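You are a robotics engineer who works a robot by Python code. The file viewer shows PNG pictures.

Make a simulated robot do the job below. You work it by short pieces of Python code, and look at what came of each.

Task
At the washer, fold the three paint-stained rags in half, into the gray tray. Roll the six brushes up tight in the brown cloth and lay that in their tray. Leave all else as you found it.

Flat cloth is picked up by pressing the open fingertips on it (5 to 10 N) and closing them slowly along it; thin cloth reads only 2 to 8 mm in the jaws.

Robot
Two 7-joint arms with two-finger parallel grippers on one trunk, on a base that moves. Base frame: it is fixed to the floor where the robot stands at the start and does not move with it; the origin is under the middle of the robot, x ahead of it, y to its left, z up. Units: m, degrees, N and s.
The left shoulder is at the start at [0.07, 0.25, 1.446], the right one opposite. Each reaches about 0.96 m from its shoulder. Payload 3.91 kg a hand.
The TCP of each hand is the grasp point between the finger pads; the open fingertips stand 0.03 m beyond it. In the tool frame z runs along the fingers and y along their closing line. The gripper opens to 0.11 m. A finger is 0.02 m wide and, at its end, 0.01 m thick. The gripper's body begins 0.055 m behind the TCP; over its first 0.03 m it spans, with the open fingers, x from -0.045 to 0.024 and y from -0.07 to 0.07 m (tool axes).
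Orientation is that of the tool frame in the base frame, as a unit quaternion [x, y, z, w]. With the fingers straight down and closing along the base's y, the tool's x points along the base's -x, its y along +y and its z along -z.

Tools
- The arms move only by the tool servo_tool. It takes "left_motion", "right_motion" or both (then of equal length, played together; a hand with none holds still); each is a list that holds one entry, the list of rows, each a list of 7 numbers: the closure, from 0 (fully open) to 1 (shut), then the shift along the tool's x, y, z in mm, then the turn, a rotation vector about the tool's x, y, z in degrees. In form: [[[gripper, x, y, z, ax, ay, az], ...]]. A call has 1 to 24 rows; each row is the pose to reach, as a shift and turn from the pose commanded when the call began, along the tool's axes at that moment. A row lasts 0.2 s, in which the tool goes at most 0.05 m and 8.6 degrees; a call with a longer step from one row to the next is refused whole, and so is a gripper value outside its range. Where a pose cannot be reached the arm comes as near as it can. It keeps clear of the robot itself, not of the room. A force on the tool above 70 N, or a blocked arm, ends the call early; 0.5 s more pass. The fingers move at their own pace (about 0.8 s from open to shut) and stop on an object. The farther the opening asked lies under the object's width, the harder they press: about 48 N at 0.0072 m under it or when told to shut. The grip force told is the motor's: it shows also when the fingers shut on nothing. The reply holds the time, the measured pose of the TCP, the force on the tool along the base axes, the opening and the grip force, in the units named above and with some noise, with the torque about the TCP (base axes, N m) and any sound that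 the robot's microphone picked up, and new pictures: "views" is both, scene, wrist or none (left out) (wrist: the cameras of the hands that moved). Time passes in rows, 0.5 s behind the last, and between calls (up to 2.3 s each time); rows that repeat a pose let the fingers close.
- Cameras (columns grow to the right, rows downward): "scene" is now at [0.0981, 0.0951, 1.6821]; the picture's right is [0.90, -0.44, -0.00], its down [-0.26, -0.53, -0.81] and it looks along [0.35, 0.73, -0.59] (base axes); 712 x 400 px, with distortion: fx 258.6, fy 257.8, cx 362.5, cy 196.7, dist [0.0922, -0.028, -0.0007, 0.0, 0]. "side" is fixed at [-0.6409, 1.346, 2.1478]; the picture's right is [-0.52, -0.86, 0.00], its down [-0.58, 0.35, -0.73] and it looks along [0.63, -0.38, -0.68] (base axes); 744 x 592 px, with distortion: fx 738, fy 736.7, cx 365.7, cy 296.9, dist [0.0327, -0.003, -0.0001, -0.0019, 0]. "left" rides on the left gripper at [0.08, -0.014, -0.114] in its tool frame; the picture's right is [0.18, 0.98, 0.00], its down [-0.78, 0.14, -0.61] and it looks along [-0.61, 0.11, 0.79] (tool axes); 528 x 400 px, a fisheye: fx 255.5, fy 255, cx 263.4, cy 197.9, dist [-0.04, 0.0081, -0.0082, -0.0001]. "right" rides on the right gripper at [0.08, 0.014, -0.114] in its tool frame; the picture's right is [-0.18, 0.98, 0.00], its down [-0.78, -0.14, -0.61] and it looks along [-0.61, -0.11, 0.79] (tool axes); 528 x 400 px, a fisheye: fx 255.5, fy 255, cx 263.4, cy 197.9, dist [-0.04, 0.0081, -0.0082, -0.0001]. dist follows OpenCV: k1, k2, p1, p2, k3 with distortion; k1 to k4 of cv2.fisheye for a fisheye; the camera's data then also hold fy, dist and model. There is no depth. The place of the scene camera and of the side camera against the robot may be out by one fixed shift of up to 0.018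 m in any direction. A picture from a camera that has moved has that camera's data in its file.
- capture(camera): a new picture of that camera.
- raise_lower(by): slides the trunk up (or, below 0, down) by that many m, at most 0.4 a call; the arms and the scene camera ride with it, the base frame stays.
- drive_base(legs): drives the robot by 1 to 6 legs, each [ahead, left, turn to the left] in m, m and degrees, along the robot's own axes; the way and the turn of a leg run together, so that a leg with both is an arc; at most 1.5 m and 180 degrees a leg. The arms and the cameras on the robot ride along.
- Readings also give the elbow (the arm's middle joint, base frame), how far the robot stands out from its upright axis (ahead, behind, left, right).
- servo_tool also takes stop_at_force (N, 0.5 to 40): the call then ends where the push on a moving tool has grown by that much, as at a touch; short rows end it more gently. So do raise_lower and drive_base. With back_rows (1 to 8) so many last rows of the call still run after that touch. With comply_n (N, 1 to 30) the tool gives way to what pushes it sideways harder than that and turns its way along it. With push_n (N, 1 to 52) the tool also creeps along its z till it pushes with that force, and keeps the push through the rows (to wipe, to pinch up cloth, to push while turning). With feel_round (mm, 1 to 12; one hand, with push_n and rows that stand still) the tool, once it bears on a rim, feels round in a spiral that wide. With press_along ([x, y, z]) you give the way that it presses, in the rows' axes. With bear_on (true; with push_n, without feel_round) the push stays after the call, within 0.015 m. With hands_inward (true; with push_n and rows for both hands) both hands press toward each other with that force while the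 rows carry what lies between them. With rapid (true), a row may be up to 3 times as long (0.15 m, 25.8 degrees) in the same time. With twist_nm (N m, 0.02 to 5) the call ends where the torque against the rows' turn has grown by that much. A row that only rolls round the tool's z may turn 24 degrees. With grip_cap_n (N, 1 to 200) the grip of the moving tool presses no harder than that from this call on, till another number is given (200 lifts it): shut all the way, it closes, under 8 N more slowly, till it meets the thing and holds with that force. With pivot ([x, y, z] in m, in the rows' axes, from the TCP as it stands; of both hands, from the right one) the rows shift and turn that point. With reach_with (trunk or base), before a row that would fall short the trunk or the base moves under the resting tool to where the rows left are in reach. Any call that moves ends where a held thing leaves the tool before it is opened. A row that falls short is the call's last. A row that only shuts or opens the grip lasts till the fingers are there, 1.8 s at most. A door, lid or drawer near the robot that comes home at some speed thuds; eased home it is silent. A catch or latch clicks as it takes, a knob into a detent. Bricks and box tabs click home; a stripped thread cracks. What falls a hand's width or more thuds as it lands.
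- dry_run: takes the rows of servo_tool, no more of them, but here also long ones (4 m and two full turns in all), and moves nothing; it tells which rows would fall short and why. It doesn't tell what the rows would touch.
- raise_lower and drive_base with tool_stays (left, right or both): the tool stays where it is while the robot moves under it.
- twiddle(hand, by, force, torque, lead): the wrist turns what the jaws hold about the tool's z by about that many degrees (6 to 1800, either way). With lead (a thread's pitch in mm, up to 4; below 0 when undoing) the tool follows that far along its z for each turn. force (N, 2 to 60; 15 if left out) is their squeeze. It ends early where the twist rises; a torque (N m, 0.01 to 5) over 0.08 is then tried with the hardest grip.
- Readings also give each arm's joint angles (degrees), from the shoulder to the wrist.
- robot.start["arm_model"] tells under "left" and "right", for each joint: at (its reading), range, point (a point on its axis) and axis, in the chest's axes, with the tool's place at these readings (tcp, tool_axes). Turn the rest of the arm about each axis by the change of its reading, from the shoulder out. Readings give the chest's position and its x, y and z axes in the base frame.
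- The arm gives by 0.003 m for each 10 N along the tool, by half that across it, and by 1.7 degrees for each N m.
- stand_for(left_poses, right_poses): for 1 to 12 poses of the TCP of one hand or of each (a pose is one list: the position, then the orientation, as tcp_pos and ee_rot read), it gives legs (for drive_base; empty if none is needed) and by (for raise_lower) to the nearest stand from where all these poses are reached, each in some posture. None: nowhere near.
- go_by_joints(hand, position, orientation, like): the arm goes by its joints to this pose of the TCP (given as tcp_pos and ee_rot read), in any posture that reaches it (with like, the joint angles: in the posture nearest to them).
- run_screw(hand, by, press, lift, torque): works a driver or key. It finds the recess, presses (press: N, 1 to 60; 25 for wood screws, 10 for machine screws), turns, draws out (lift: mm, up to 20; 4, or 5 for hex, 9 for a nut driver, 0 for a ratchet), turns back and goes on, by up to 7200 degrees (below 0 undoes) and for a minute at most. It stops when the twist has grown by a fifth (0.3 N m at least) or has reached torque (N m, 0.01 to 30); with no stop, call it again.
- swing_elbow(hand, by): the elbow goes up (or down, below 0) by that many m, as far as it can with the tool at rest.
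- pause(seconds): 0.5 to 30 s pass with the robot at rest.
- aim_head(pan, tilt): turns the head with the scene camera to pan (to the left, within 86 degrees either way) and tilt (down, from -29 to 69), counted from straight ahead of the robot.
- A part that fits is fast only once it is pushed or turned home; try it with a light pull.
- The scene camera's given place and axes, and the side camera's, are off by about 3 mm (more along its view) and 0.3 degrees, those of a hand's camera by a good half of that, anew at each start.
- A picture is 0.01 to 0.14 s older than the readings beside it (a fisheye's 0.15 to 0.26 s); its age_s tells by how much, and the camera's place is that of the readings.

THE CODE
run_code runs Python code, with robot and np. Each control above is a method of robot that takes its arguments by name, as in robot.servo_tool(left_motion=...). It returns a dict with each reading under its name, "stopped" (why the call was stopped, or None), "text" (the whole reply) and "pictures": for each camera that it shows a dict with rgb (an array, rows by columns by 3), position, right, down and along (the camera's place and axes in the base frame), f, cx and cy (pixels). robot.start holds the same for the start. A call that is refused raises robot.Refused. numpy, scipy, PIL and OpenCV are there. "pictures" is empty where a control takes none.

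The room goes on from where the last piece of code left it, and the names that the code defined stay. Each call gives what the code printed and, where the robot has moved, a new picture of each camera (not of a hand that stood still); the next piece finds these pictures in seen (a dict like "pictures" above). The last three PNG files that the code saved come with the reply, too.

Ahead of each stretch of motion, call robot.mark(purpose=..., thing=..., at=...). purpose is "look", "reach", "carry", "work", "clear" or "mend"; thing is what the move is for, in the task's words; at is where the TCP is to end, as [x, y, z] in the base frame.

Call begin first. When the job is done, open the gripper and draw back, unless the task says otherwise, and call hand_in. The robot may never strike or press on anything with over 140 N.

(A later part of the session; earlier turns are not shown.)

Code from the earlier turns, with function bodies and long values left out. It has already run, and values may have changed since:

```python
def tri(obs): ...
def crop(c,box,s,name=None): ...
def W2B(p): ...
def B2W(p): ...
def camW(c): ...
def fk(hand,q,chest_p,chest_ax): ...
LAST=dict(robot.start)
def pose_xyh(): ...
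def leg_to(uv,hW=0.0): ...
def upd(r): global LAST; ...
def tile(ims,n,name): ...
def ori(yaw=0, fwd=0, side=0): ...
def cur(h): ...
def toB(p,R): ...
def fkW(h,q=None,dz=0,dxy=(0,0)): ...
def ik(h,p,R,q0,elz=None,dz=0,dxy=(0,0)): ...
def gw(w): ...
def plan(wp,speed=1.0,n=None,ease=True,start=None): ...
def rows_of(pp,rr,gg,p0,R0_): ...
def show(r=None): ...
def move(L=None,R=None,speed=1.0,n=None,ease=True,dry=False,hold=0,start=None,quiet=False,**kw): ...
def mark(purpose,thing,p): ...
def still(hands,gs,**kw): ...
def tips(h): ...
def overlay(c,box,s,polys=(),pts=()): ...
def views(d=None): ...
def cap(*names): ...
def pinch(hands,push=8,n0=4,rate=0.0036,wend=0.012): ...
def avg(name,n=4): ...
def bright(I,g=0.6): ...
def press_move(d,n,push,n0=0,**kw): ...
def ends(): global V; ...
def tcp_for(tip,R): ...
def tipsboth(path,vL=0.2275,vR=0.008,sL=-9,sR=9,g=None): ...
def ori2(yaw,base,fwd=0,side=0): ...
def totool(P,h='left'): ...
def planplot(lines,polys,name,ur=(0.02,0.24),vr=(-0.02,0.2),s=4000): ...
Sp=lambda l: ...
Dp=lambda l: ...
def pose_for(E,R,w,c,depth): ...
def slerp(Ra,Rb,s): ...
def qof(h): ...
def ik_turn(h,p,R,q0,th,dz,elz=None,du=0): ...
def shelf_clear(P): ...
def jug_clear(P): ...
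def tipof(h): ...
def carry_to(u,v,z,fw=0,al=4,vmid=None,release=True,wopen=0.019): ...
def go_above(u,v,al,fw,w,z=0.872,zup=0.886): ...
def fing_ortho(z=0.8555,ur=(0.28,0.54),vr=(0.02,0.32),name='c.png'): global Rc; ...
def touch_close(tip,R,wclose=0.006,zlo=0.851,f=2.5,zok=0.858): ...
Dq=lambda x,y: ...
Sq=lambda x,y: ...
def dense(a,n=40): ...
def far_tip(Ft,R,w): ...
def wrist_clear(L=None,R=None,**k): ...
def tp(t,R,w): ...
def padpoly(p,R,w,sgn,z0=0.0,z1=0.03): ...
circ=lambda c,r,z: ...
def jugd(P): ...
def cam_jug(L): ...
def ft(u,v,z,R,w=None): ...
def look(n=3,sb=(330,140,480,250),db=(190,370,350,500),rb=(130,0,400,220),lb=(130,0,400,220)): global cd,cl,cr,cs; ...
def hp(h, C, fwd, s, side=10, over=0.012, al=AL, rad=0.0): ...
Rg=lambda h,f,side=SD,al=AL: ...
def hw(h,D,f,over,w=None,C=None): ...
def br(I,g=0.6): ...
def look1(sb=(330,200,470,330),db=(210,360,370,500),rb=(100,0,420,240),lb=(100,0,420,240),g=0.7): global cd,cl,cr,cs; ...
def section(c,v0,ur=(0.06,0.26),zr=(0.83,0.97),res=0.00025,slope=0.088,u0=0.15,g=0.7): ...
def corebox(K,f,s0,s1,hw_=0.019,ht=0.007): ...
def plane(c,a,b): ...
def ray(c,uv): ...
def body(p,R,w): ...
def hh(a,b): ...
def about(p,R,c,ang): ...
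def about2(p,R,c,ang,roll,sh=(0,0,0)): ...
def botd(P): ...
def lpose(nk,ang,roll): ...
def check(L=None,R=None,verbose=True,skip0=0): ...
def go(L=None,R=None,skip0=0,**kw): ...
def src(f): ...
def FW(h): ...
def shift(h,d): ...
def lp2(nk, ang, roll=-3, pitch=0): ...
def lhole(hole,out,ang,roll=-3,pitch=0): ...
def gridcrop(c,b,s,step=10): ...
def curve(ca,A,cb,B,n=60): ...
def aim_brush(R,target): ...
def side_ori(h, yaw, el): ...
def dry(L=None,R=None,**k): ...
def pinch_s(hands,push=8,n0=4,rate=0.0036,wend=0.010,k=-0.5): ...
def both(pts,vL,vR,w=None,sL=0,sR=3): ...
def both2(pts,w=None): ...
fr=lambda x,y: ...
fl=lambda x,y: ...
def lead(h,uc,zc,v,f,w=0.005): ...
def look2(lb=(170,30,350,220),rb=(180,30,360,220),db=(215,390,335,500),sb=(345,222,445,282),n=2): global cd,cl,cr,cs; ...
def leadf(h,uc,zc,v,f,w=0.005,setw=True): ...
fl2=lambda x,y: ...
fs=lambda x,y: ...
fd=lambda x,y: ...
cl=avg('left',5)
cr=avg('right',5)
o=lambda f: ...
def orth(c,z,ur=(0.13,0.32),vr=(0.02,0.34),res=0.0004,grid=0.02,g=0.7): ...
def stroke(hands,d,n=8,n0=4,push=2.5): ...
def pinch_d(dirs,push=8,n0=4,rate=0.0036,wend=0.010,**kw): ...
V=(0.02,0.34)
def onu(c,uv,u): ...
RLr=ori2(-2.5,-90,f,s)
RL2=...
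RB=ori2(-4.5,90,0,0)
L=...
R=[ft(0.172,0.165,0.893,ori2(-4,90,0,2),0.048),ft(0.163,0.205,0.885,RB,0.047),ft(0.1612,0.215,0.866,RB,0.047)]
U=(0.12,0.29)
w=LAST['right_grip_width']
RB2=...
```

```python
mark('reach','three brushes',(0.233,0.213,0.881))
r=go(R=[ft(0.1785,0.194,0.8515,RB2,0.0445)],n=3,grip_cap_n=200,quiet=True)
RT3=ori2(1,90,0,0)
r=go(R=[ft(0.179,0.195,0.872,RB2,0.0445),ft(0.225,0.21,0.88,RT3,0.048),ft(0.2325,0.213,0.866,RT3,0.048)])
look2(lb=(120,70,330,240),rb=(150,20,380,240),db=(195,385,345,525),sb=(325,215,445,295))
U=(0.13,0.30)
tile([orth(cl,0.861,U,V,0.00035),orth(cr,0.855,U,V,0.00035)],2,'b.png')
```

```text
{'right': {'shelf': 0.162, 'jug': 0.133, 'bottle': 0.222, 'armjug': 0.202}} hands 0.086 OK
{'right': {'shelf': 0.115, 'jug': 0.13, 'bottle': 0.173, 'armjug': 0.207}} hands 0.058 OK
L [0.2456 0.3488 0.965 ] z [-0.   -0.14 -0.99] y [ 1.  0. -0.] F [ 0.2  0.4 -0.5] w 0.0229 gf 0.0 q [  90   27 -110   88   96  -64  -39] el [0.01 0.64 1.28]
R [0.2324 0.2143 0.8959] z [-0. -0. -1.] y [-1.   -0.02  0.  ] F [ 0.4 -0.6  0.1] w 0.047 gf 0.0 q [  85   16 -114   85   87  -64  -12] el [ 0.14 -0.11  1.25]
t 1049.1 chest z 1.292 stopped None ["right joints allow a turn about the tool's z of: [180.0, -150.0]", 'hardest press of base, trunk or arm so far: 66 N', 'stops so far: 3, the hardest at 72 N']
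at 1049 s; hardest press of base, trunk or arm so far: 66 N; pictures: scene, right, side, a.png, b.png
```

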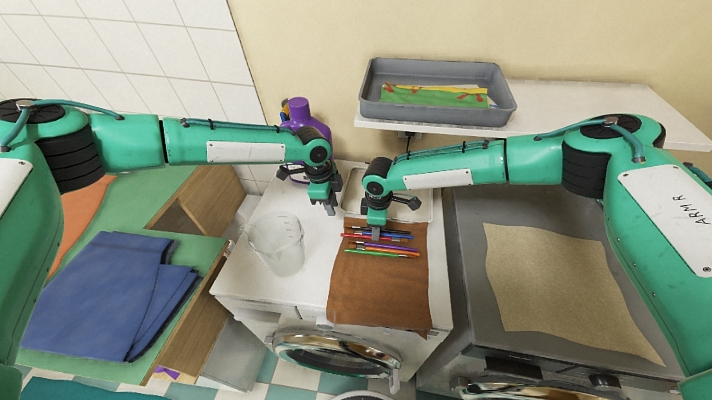

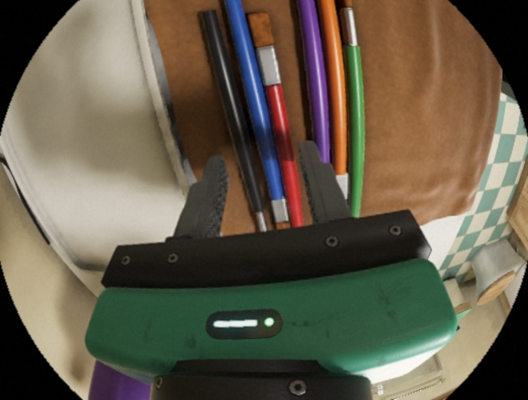

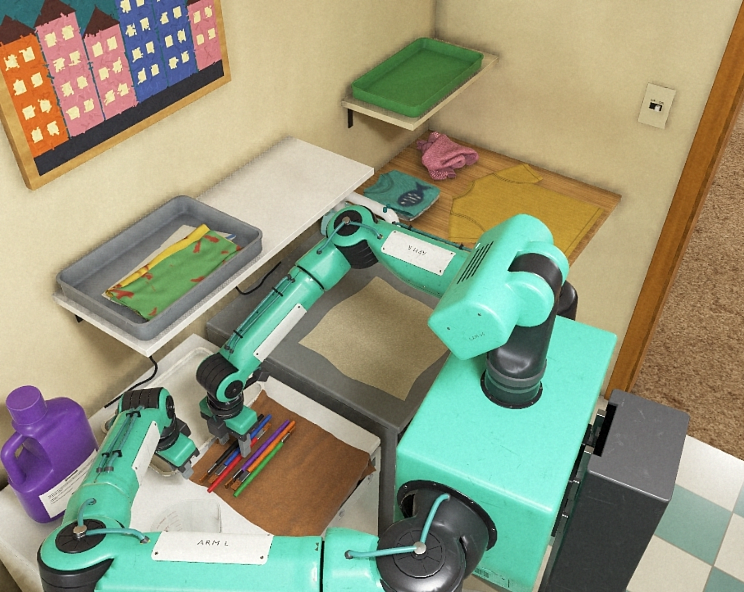

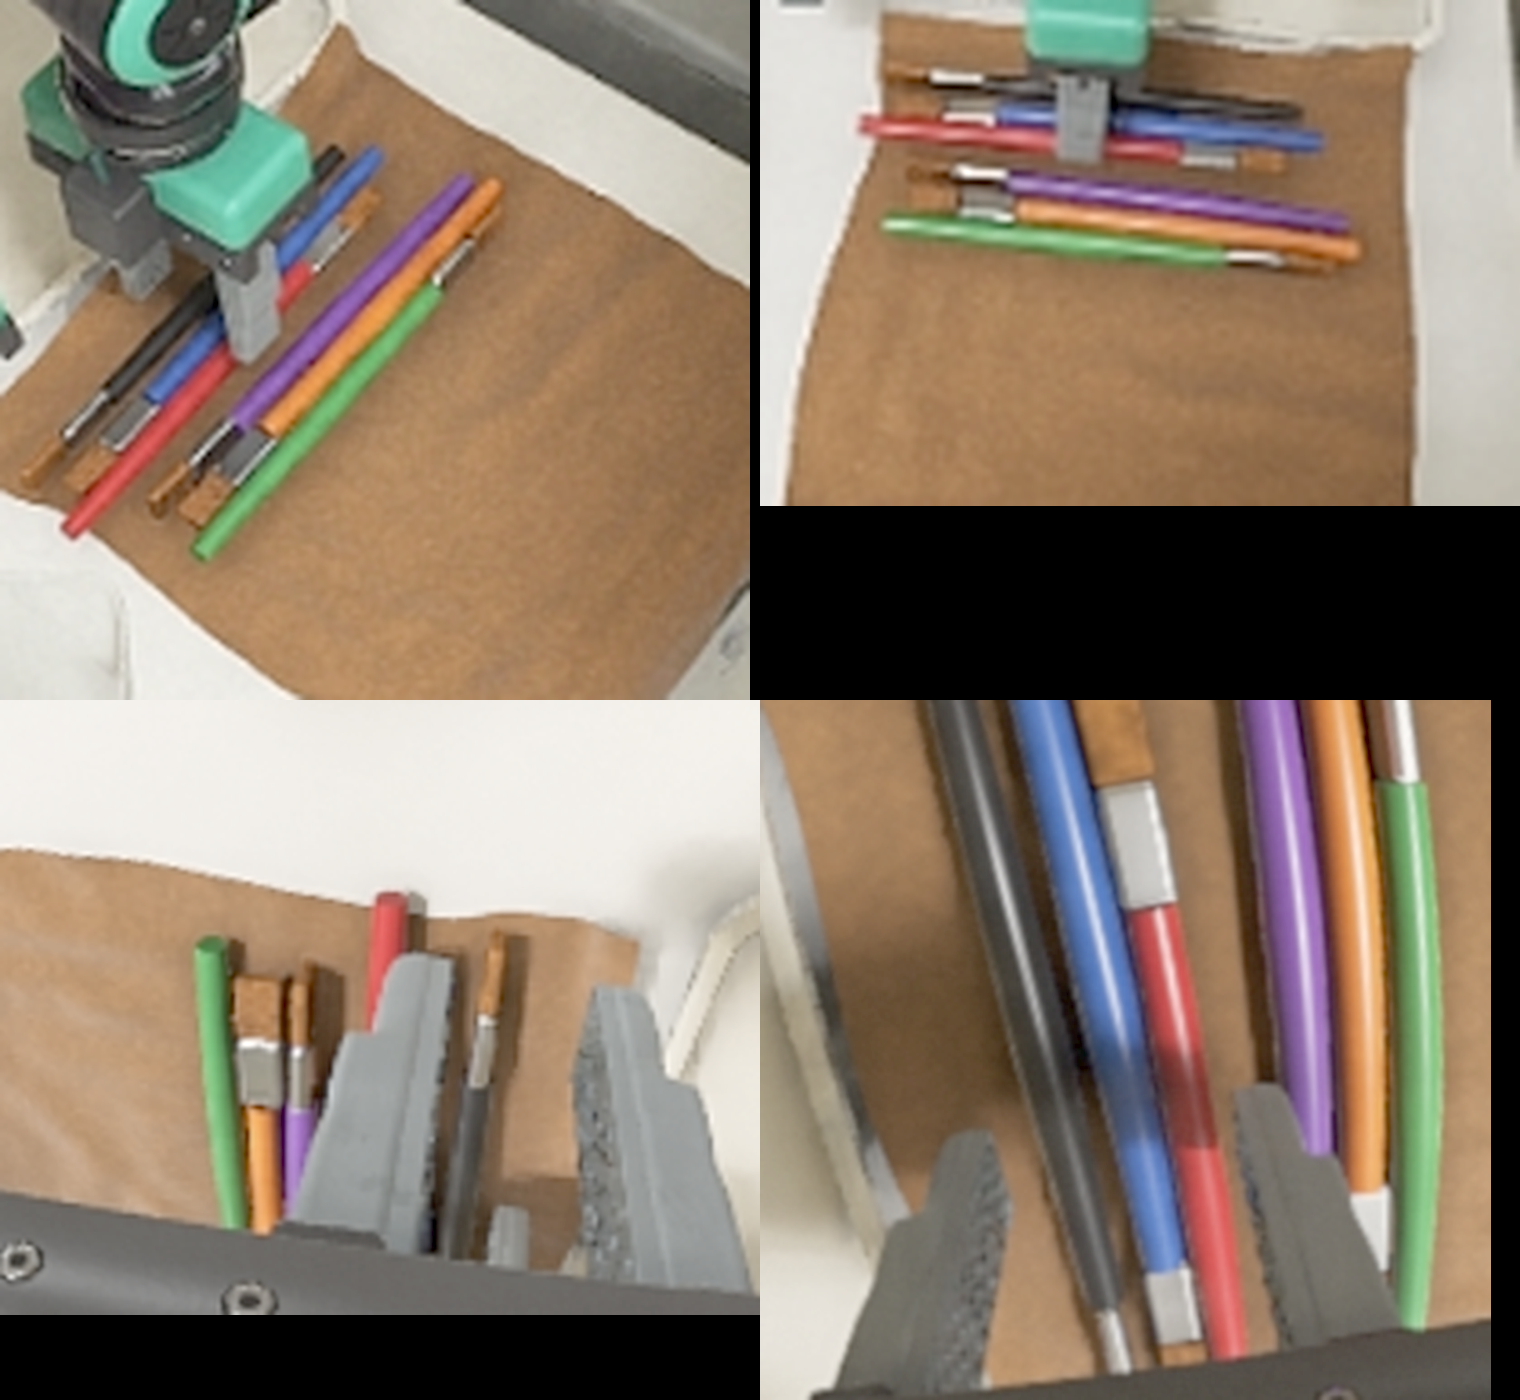

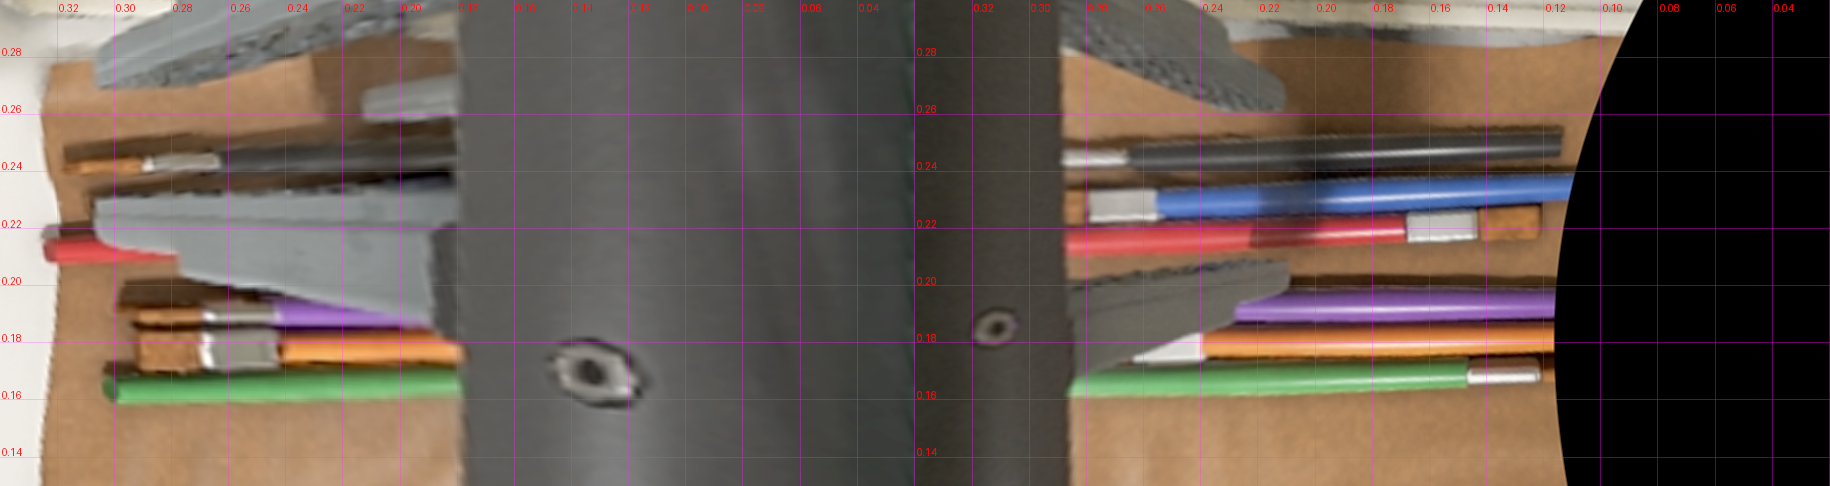

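```python
RT3=ori2(2,90,0,0)
r=go(R=[ft(0.2335,0.213,0.8512,RT3,0.047)],n=3,stop_at_force=4,quiet=True); print(tipof('right'))
r=still(['right'],[1.0],grip_cap_n=18)
w=LAST['right_grip_width']
if 0.03<w<0.04:
    mark('carry','three brushes',(0.18,0.194,0.894))
    RB3=ori2(1.3,90,0,0)
    r=go(R=[ft(0.232,0.211,0.873,RT3),ft(0.19,0.197,0.876,RB3),ft(0.180,0.194,0.8685,RB3)],n=9,grip_cap_n=18)
look2(lb=(120,70,330,240),rb=(150,20,380,240),db=(195,385,345,525),sb=(325,215,445,295))
tile([orth(cl,0.877,U,V,0.00035),orth(cr,0.872,U,V,0.00035)],2,'b.png')
```

```text
{'right': {'shelf': 0.117, 'jug': 0.133, 'bottle': 0.172, 'armjug': 0.198}} hands 0.057 OK
[0.2332 0.2129 0.8507]
L [0.2457 0.3489 0.9647] z [-0.   -0.14 -0.99] y [ 1.  0. -0.] F [ 0.6  0.5 -0.3] w 0.0229 gf 0.0 q [  90   27 -110   88   96  -64  -39] el [0.01 0.64 1.28]
R [0.2335 0.2113 0.8807] z [ 0.    0.01 -1.  ] y [-1.   -0.03 -0.  ] F [ 0.6 -0.5 -0.2] w 0.0357 gf 14.1 q [  84   16 -114   84   85  -63  -13] el [ 0.14 -0.11  1.24]
t 1056.5 chest z 1.292 stopped None ["right joints allow a turn about the tool's z of: [190.0, -150.0]", 'hardest press of base, trunk or arm so far: 66 N', 'stops so far: 3, the hardest at 72 N']
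{'right': {'shelf': 0.113, 'jug': 0.132, 'bottle': 0.174, 'armjug': 0.208}} hands 0.059 OK
L [0.2456 0.3488 0.9646] z [-0.   -0.14 -0.99] y [ 1.    0.   -0.01] F [ 0.6  0.5 -0.3] w 0.0229 gf 0.0 q [  90   27 -110   88   96  -63  -39] el [0.01 0.64 1.28]
R [0.1791 0.1953 0.8995] z [ 0. -0. -1.] y [-1.   -0.02 -0.  ] F [ 0.8 -0.7 -0.5] w 0.0357 gf 13.9 q [  86   19 -116   97   82  -63   -3] el [ 0.14 -0.13  1.26]
t 1059.9 chest z 1.2925 stopped None ["right joints allow a turn about the tool's z of: [180.0, -160.0]", 'hardest press of base, trunk or arm so far: 66 N', 'stops so far: 3, the hardest at 72 N']
at 1061 s; hardest press of base, trunk or arm so far: 66 N; pictures: scene, right, side, a.png, b.png
```

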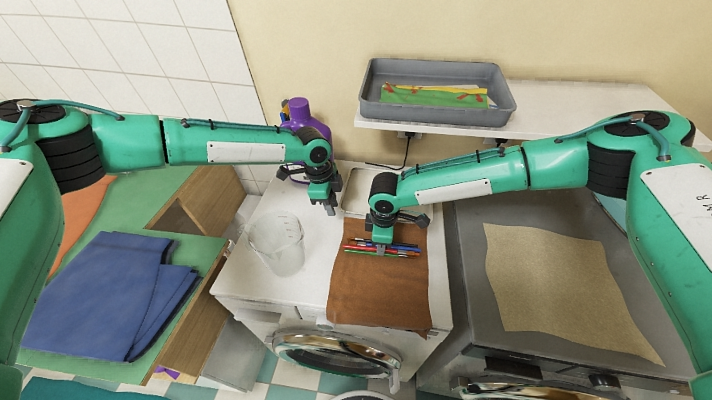

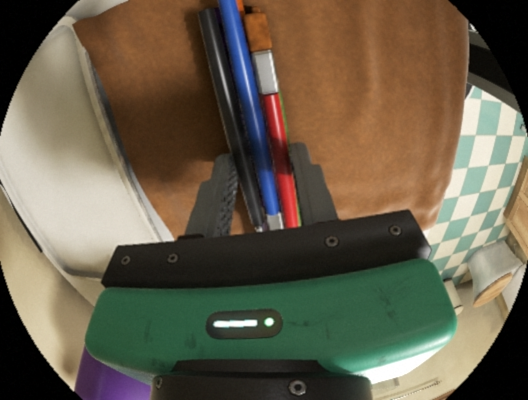

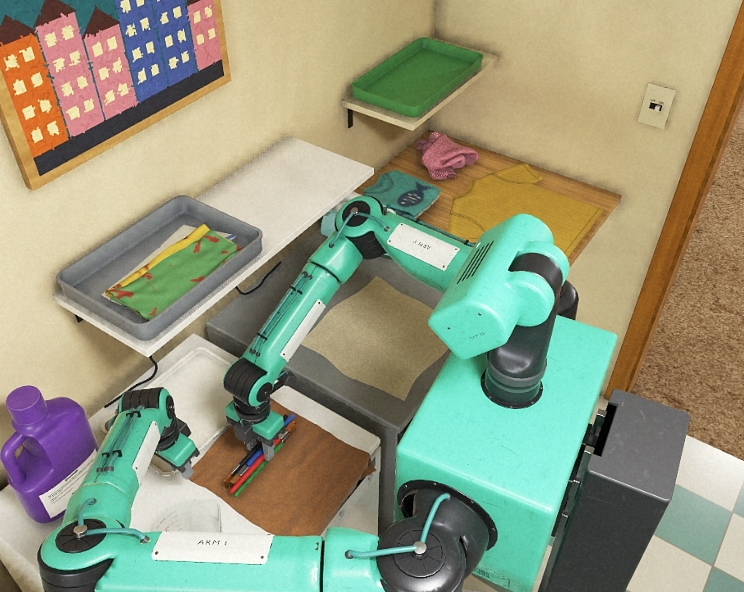

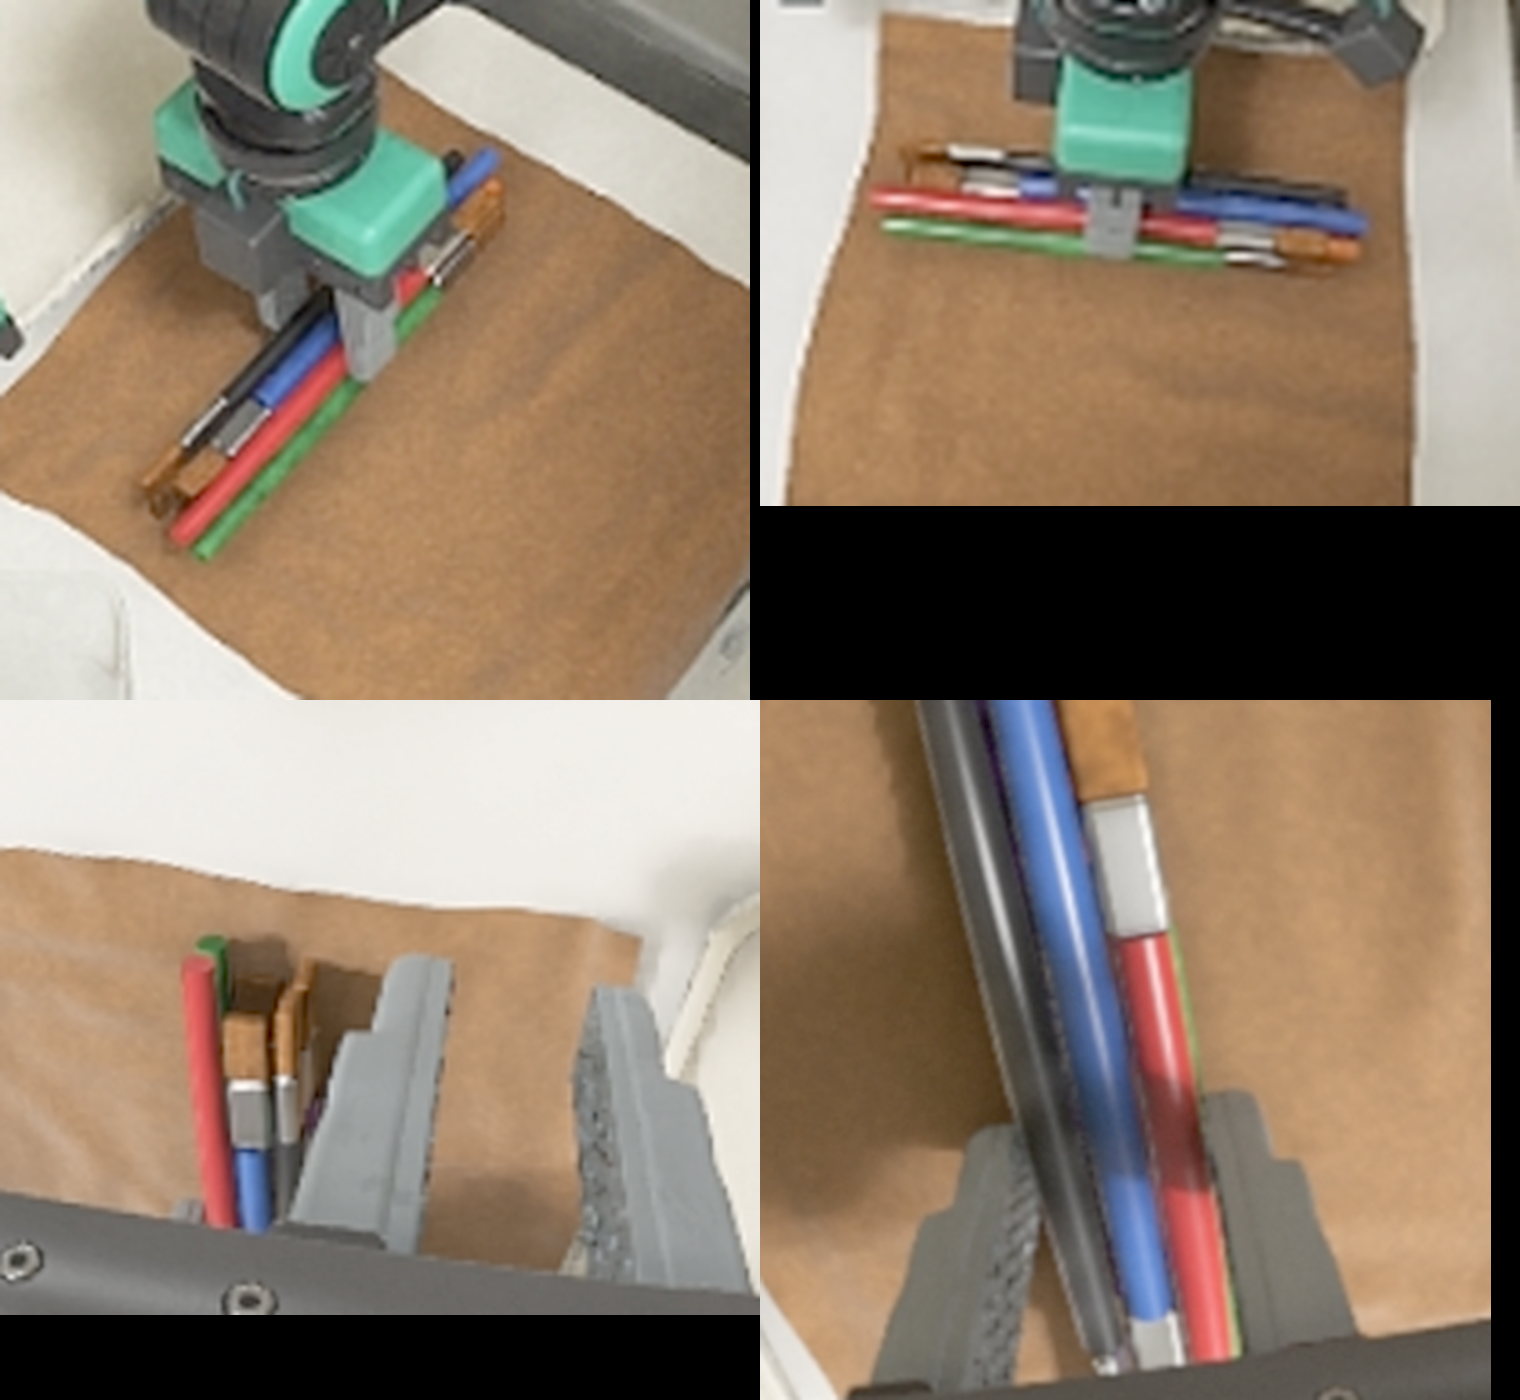

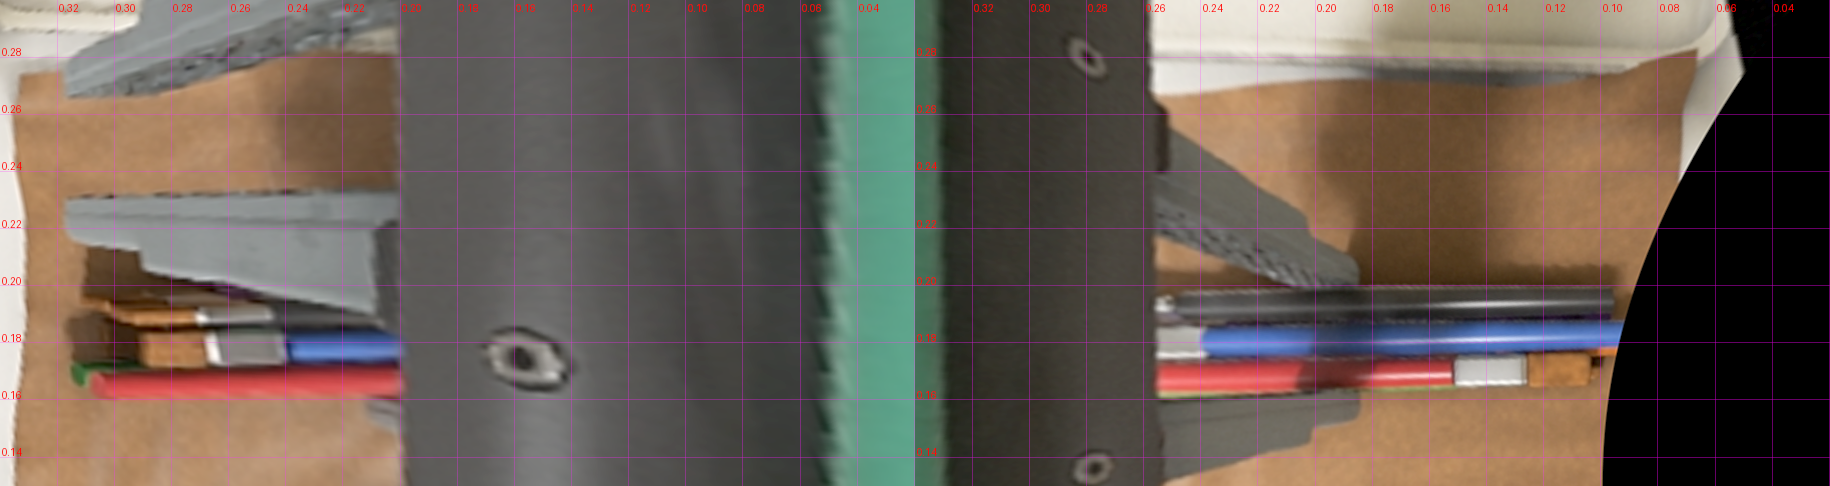

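```python
r=go(R=[ft(0.1795,0.194,0.8615,RB3)],n=4,ease=False,stop_at_force=1.5,grip_cap_n=18); print(tipof('right'))
t=tipof('right')
r=go(R=[ft(t[0],t[1],t[2]+0.0003,RB3,0.046)],n=4,grip_cap_n=200,quiet=True)
look2(lb=(120,70,330,240),rb=(150,20,380,240),db=(195,385,345,525),sb=(325,215,445,295))
```

```text
{'right': {'shelf': 0.156, 'jug': 0.133, 'bottle': 0.221, 'armjug': 0.206}} hands 0.079 OK
L [0.2457 0.3488 0.9645] z [-0.   -0.14 -0.99] y [ 1.    0.   -0.01] F [ 0.2  0.5 -0.2] w 0.0229 gf 0.1 q [  90   27 -110   88   96  -63  -39] el [0.01 0.64 1.28]
R [0.1801 0.1953 0.8951] z [-0. -0. -1.] y [-1.   -0.02  0.  ] F [ 0.6 -0.4 -0.6] w 0.0357 gf 14.5 q [  86   19 -116   96   82  -64   -4] el [ 0.14 -0.13  1.26]
t 1064.6 chest z 1.2925 stopped stopped in row 4 (right hand): the force on the tool changed by as much as was asked; the commanded pose now lies on the row's line, as far along as the tool got ["right joints allow a turn about the tool's z of: [180.0, -160.0]", 'hardest press of base, trunk or arm so far: 66 N', 'stops so far: 3, the hardest at 72 N', "stopped in row 4 (right hand): the force on the tool changed by as much as was asked; the commanded pose now lies on the row's line, as far along as the tool got"]
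[0.18   0.1951 0.8651]
{'right': {'shelf': 0.154, 'jug': 0.132, 'bottle': 0.22, 'armjug': 0.208}} hands 0.078 OK
at 1066 s; hardest press of base, trunk or arm so far: 66 N; pictures: scene, right, side, a.png
```

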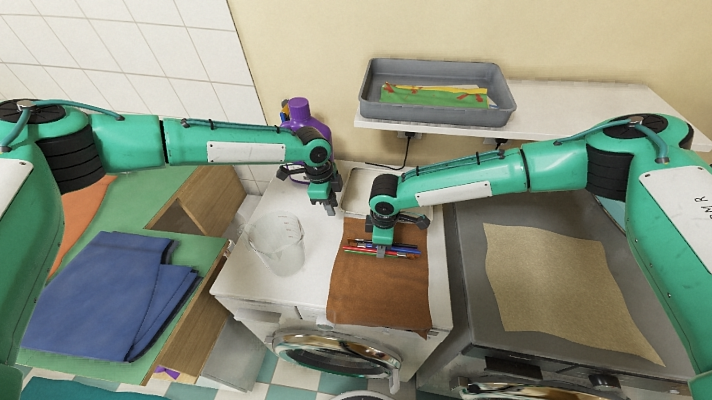

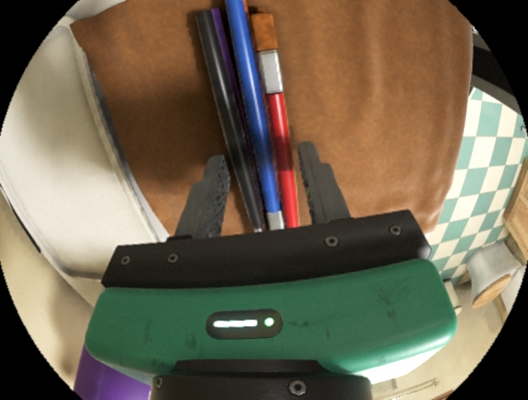

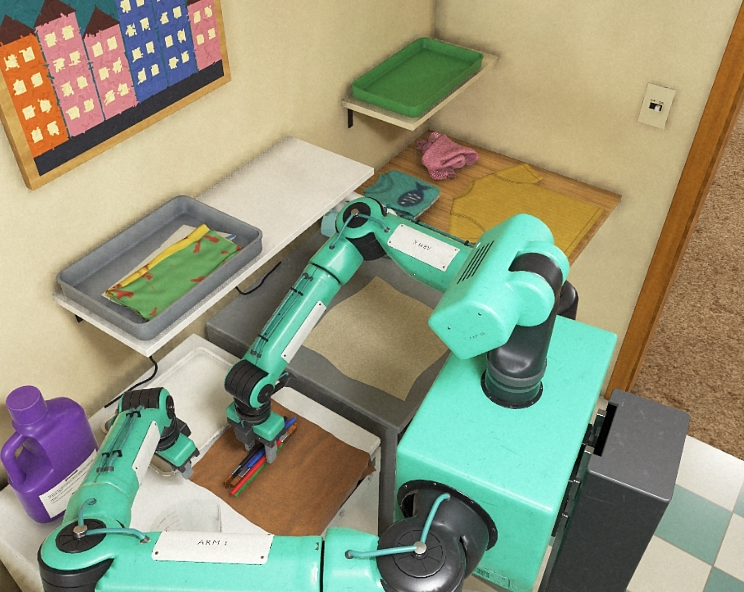

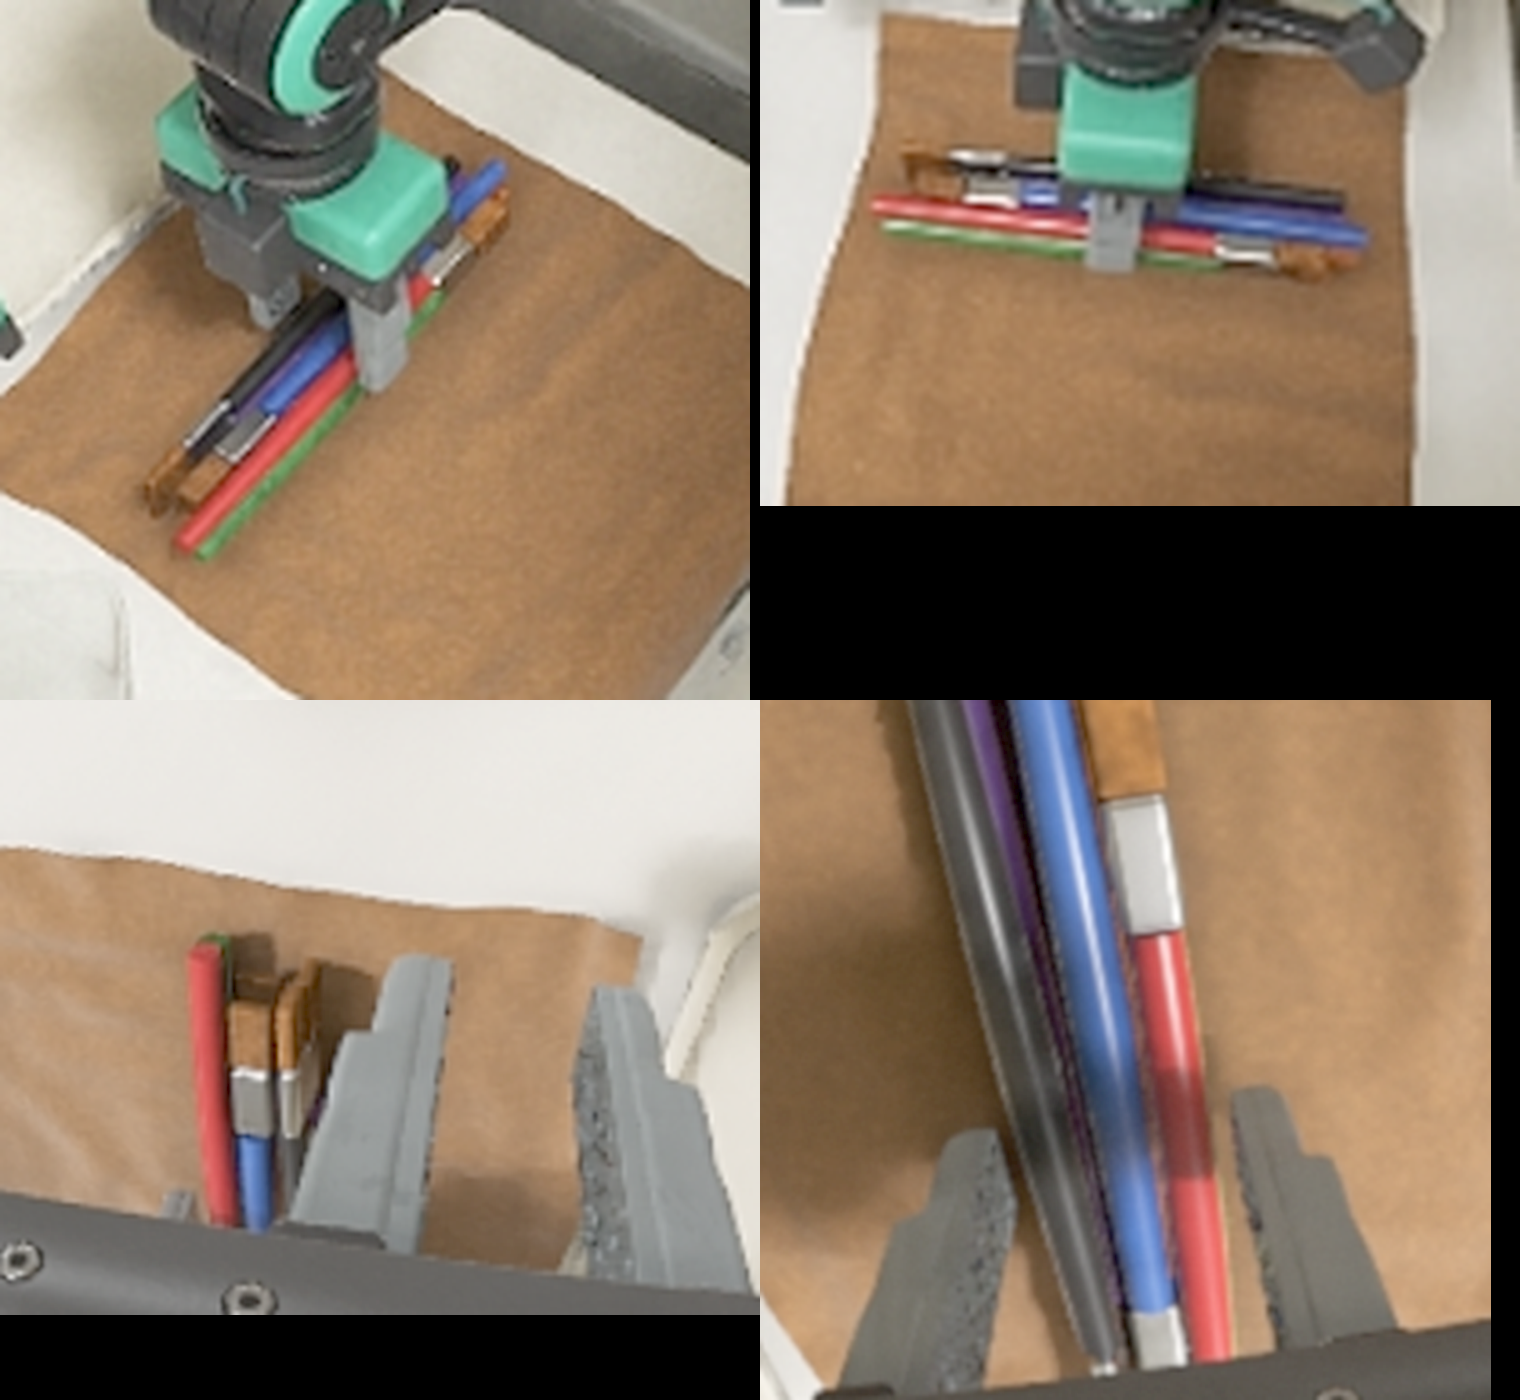

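```python
mark('reach','brown cloth',(0.261,0.12,0.885))
r=go(R=[ft(0.1805,0.195,0.867,RB3,0.053),ft(0.1805,0.195,0.888,RB3,0.053)],n=3,quiet=True)
RLh=ori2(2,-90,0,0); RRh=ori2(1,90,0,2)
L=[ft(0.25,0.335,0.93,ori2(0,-90,0,-7),0.025),ft(0.261,0.29,0.895,ori2(1,-90,0,-2),0.027),ft(0.262,0.272,0.875,RLh,0.027),ft(0.262,0.272,0.863,RLh,0.027)]
R=[ft(0.20,0.175,0.90,RRh,0.04),ft(0.25,0.13,0.888,RRh,0.028),ft(0.261,0.12,0.87,RRh,0.027),ft(0.261,0.12,0.858,RRh,0.027)]
r=go(L=L,R=R)
look2(lb=(150,70,350,240),rb=(170,50,380,240),db=(195,385,345,525),sb=(325,205,445,295))
tile([orth(cl,0.855,(0.14,0.31),V,0.00035),orth(cr,0.85,(0.14,0.31),V,0.00035)],2,'b.png')
```

```text
{'right': {'shelf': 0.154, 'jug': 0.132, 'bottle': 0.22, 'armjug': 0.206}} hands 0.073 OK
{'left': {'shelf': 0.08, 'jug': 0.03, 'bottle': 0.08, 'armjug': 0.155}, 'right': {'shelf': 0.087, 'jug': 0.152, 'bottle': 0.224, 'armjug': 0.243}} hands 0.061 OK
L [0.2626 0.2723 0.8936] z [ 0. -0. -1.] y [1.   0.04 0.  ] F [ 0.3  0.2 -0.3] w 0.0261 gf 0.1 q [  84   12 -114   76   90  -64  -31] el [0.06 0.54 1.24]
R [0.2617 0.1182 0.8876] z [-0.    0.04 -1.  ] y [-1.   -0.02  0.  ] F [ 0.6 -0.3 -0.1] w 0.0281 gf 0.1 q [  85   28 -115   88   87  -61  -22] el [ 0.13 -0.19  1.25]
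t 1068.9 chest z 1.2921 stopped None ["left joints allow a turn about the tool's z of: [140.0, -200.0]", "right joints allow a turn about the tool's z of: [190.0, -150.0]", 'hardest press of base, trunk or arm so far: 66 N', 'stops so far: 3, the hardest at 72 N']
at 1069 s; hardest press of base, trunk or arm so far: 66 N; pictures: scene, right, left, side, a.png, b.png
```

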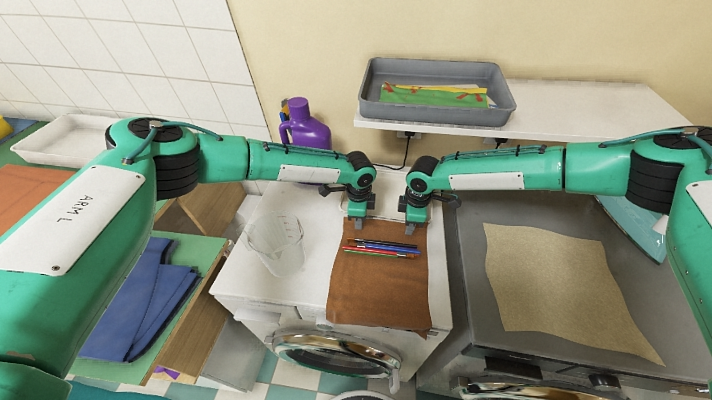

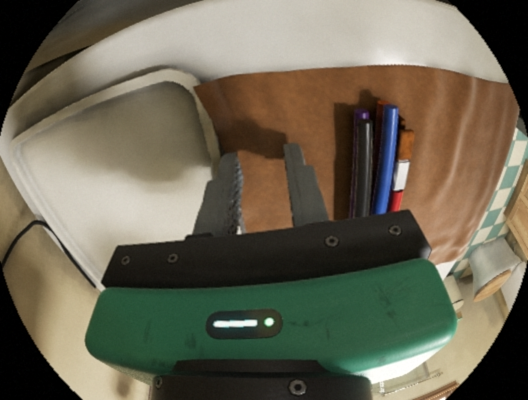

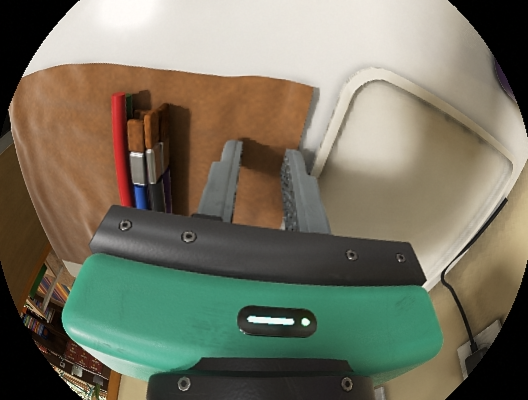

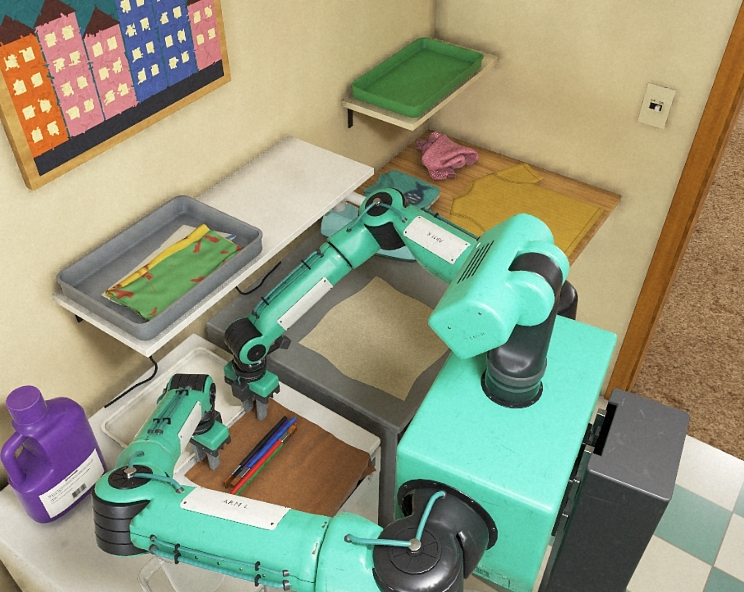

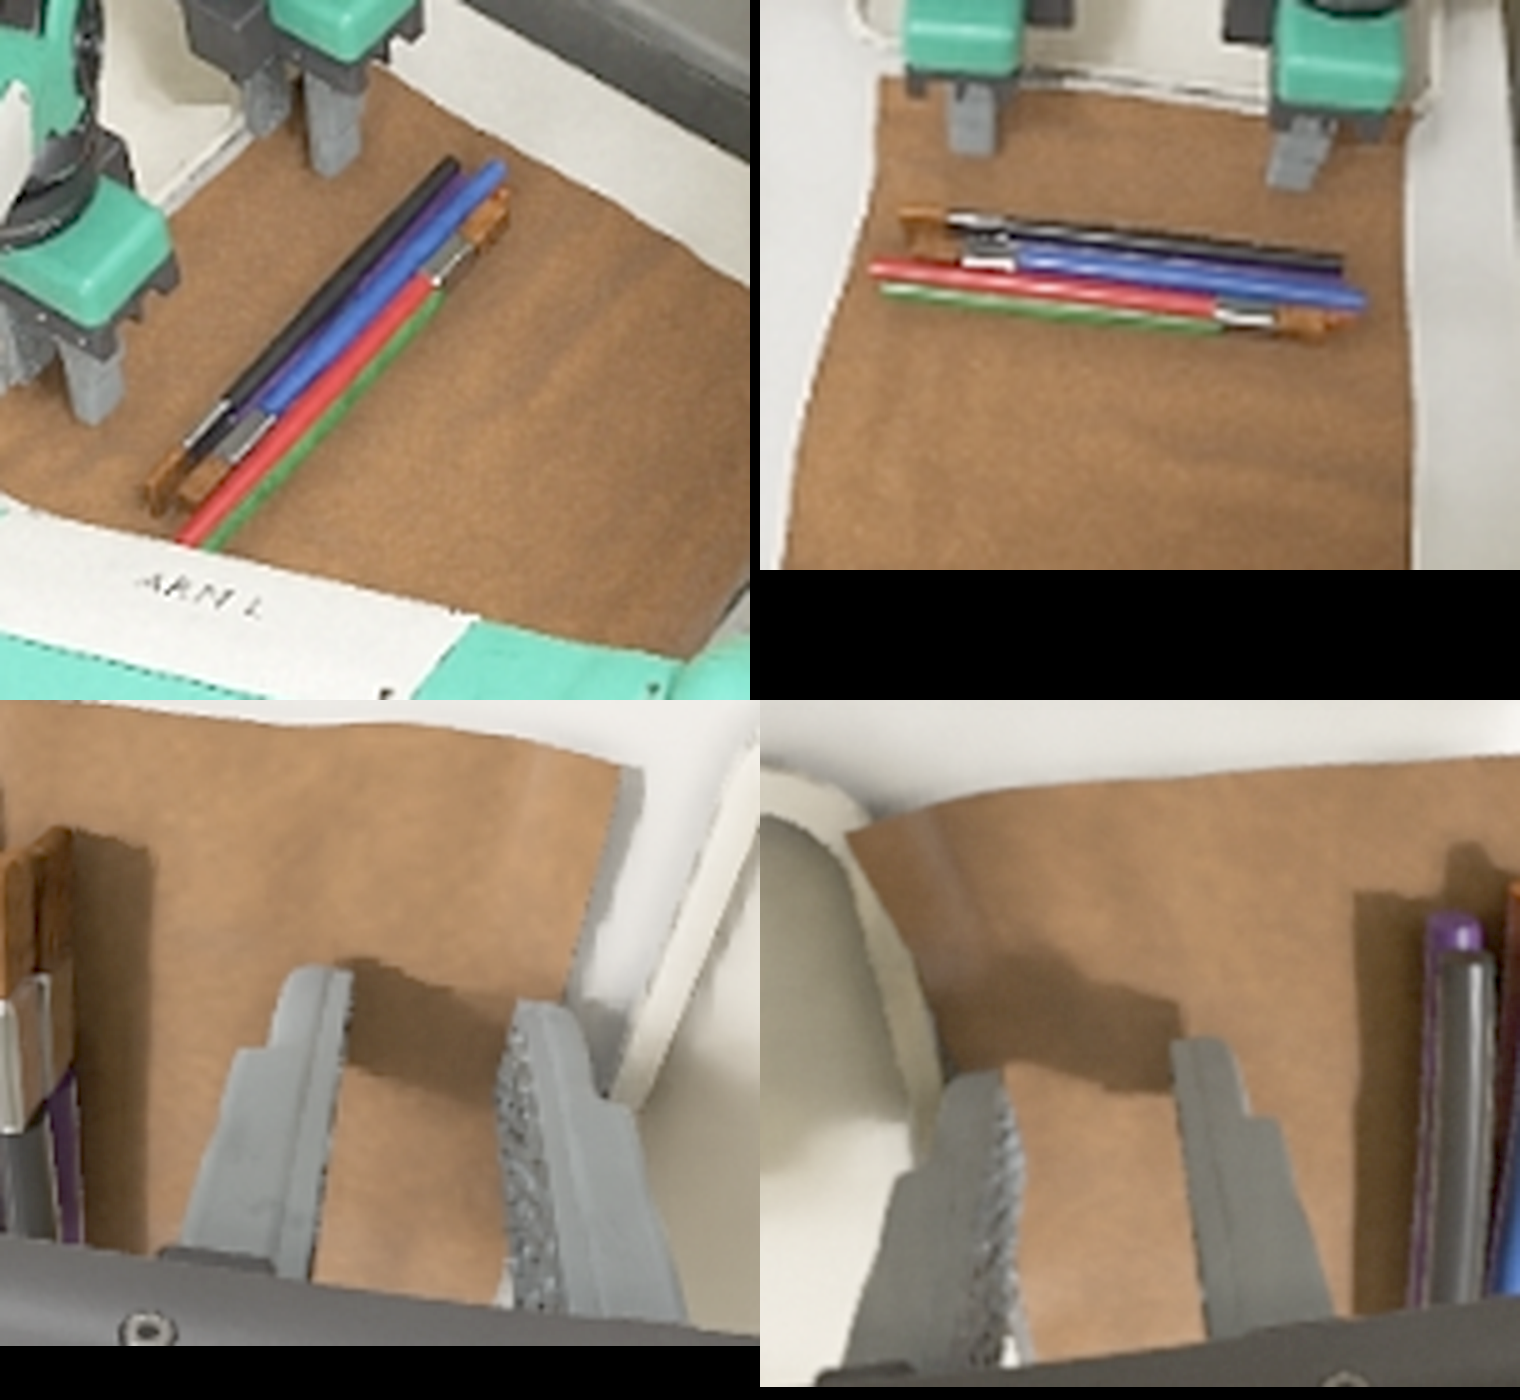

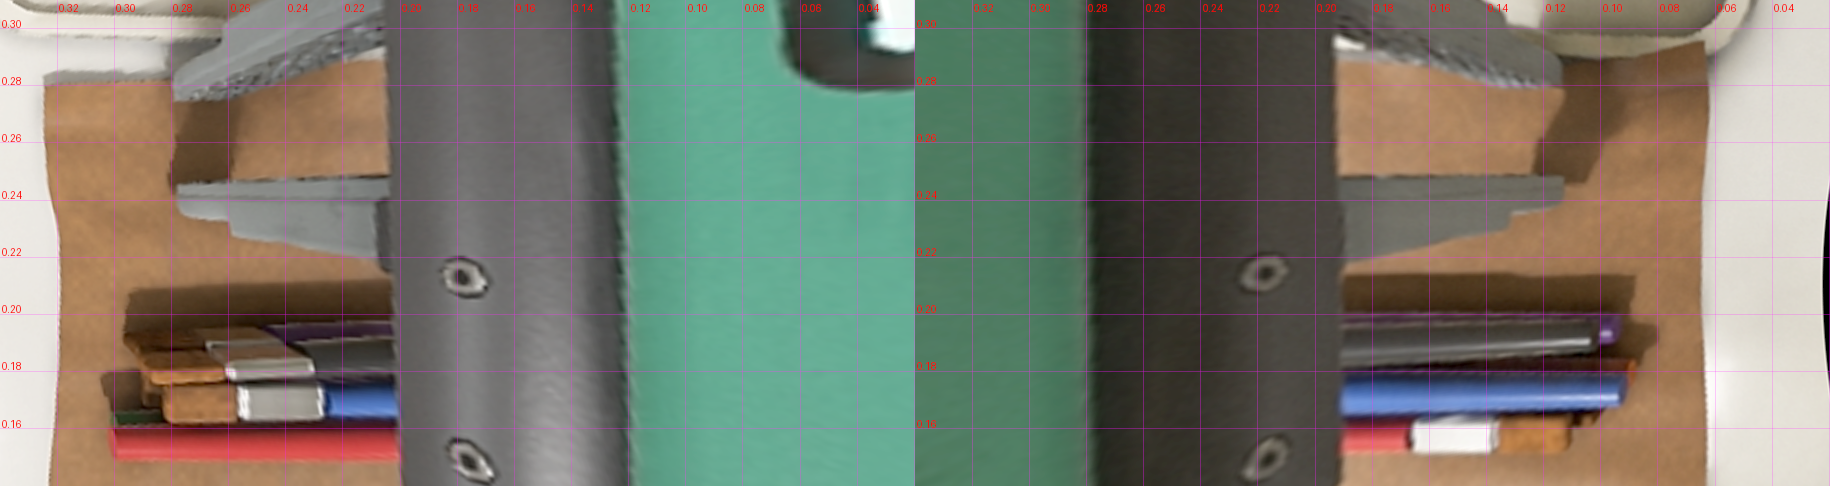

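```python
mark('work','brown cloth',(0.255,0.12,0.878))
r=go(L=[ft(0.263,0.272,0.859,RLh,0.027)],R=[ft(0.2605,0.12,0.8535,RRh,0.027)],n=2,quiet=True)
r=pinch_s(['left','right'],push=8,n0=3,k=-0.42)
print(tipof('left'),tipof('right'))
look2(lb=(150,70,350,240),rb=(170,50,380,240),db=(195,385,345,525),sb=(325,205,445,295))
```

```text
{'left': {'shelf': 0.095, 'jug': 0.07, 'bottle': 0.108, 'armjug': 0.145}, 'right': {'shelf': 0.097, 'jug': 0.231, 'bottle': 0.249, 'armjug': 0.302}} hands 0.061 OK
L [0.2567 0.2719 0.8847] z [-0. -0. -1.] y [ 1.    0.03 -0.  ] F [1.3 0.1 8.3] w 0.002 gf 15.3 q [  84   12 -114   76   90  -64  -31] el [0.06 0.54 1.24]
R [0.2531 0.1199 0.8778] z [ 0.    0.04 -1.  ] y [-1.   -0.01 -0.  ] F [ 0.1 -0.7  8.4] w 0.002 gf 19.5 q [  84   28 -115   88   85  -60  -20] el [ 0.13 -0.19  1.24]
t 1076.5 chest z 1.2915 stopped None ["left joints allow a turn about the tool's z of: [140.0, -200.0]", "right joints allow a turn about the tool's z of: [190.0, -150.0]", 'hardest press of base, trunk or arm so far: 66 N', 'stops so far: 3, the hardest at 72 N']
[0.2566 0.2718 0.8547] [0.2532 0.121  0.8478]
at 1077 s; hardest press of base, trunk or arm so far: 66 N; pictures: scene, right, left, side, a.png
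```

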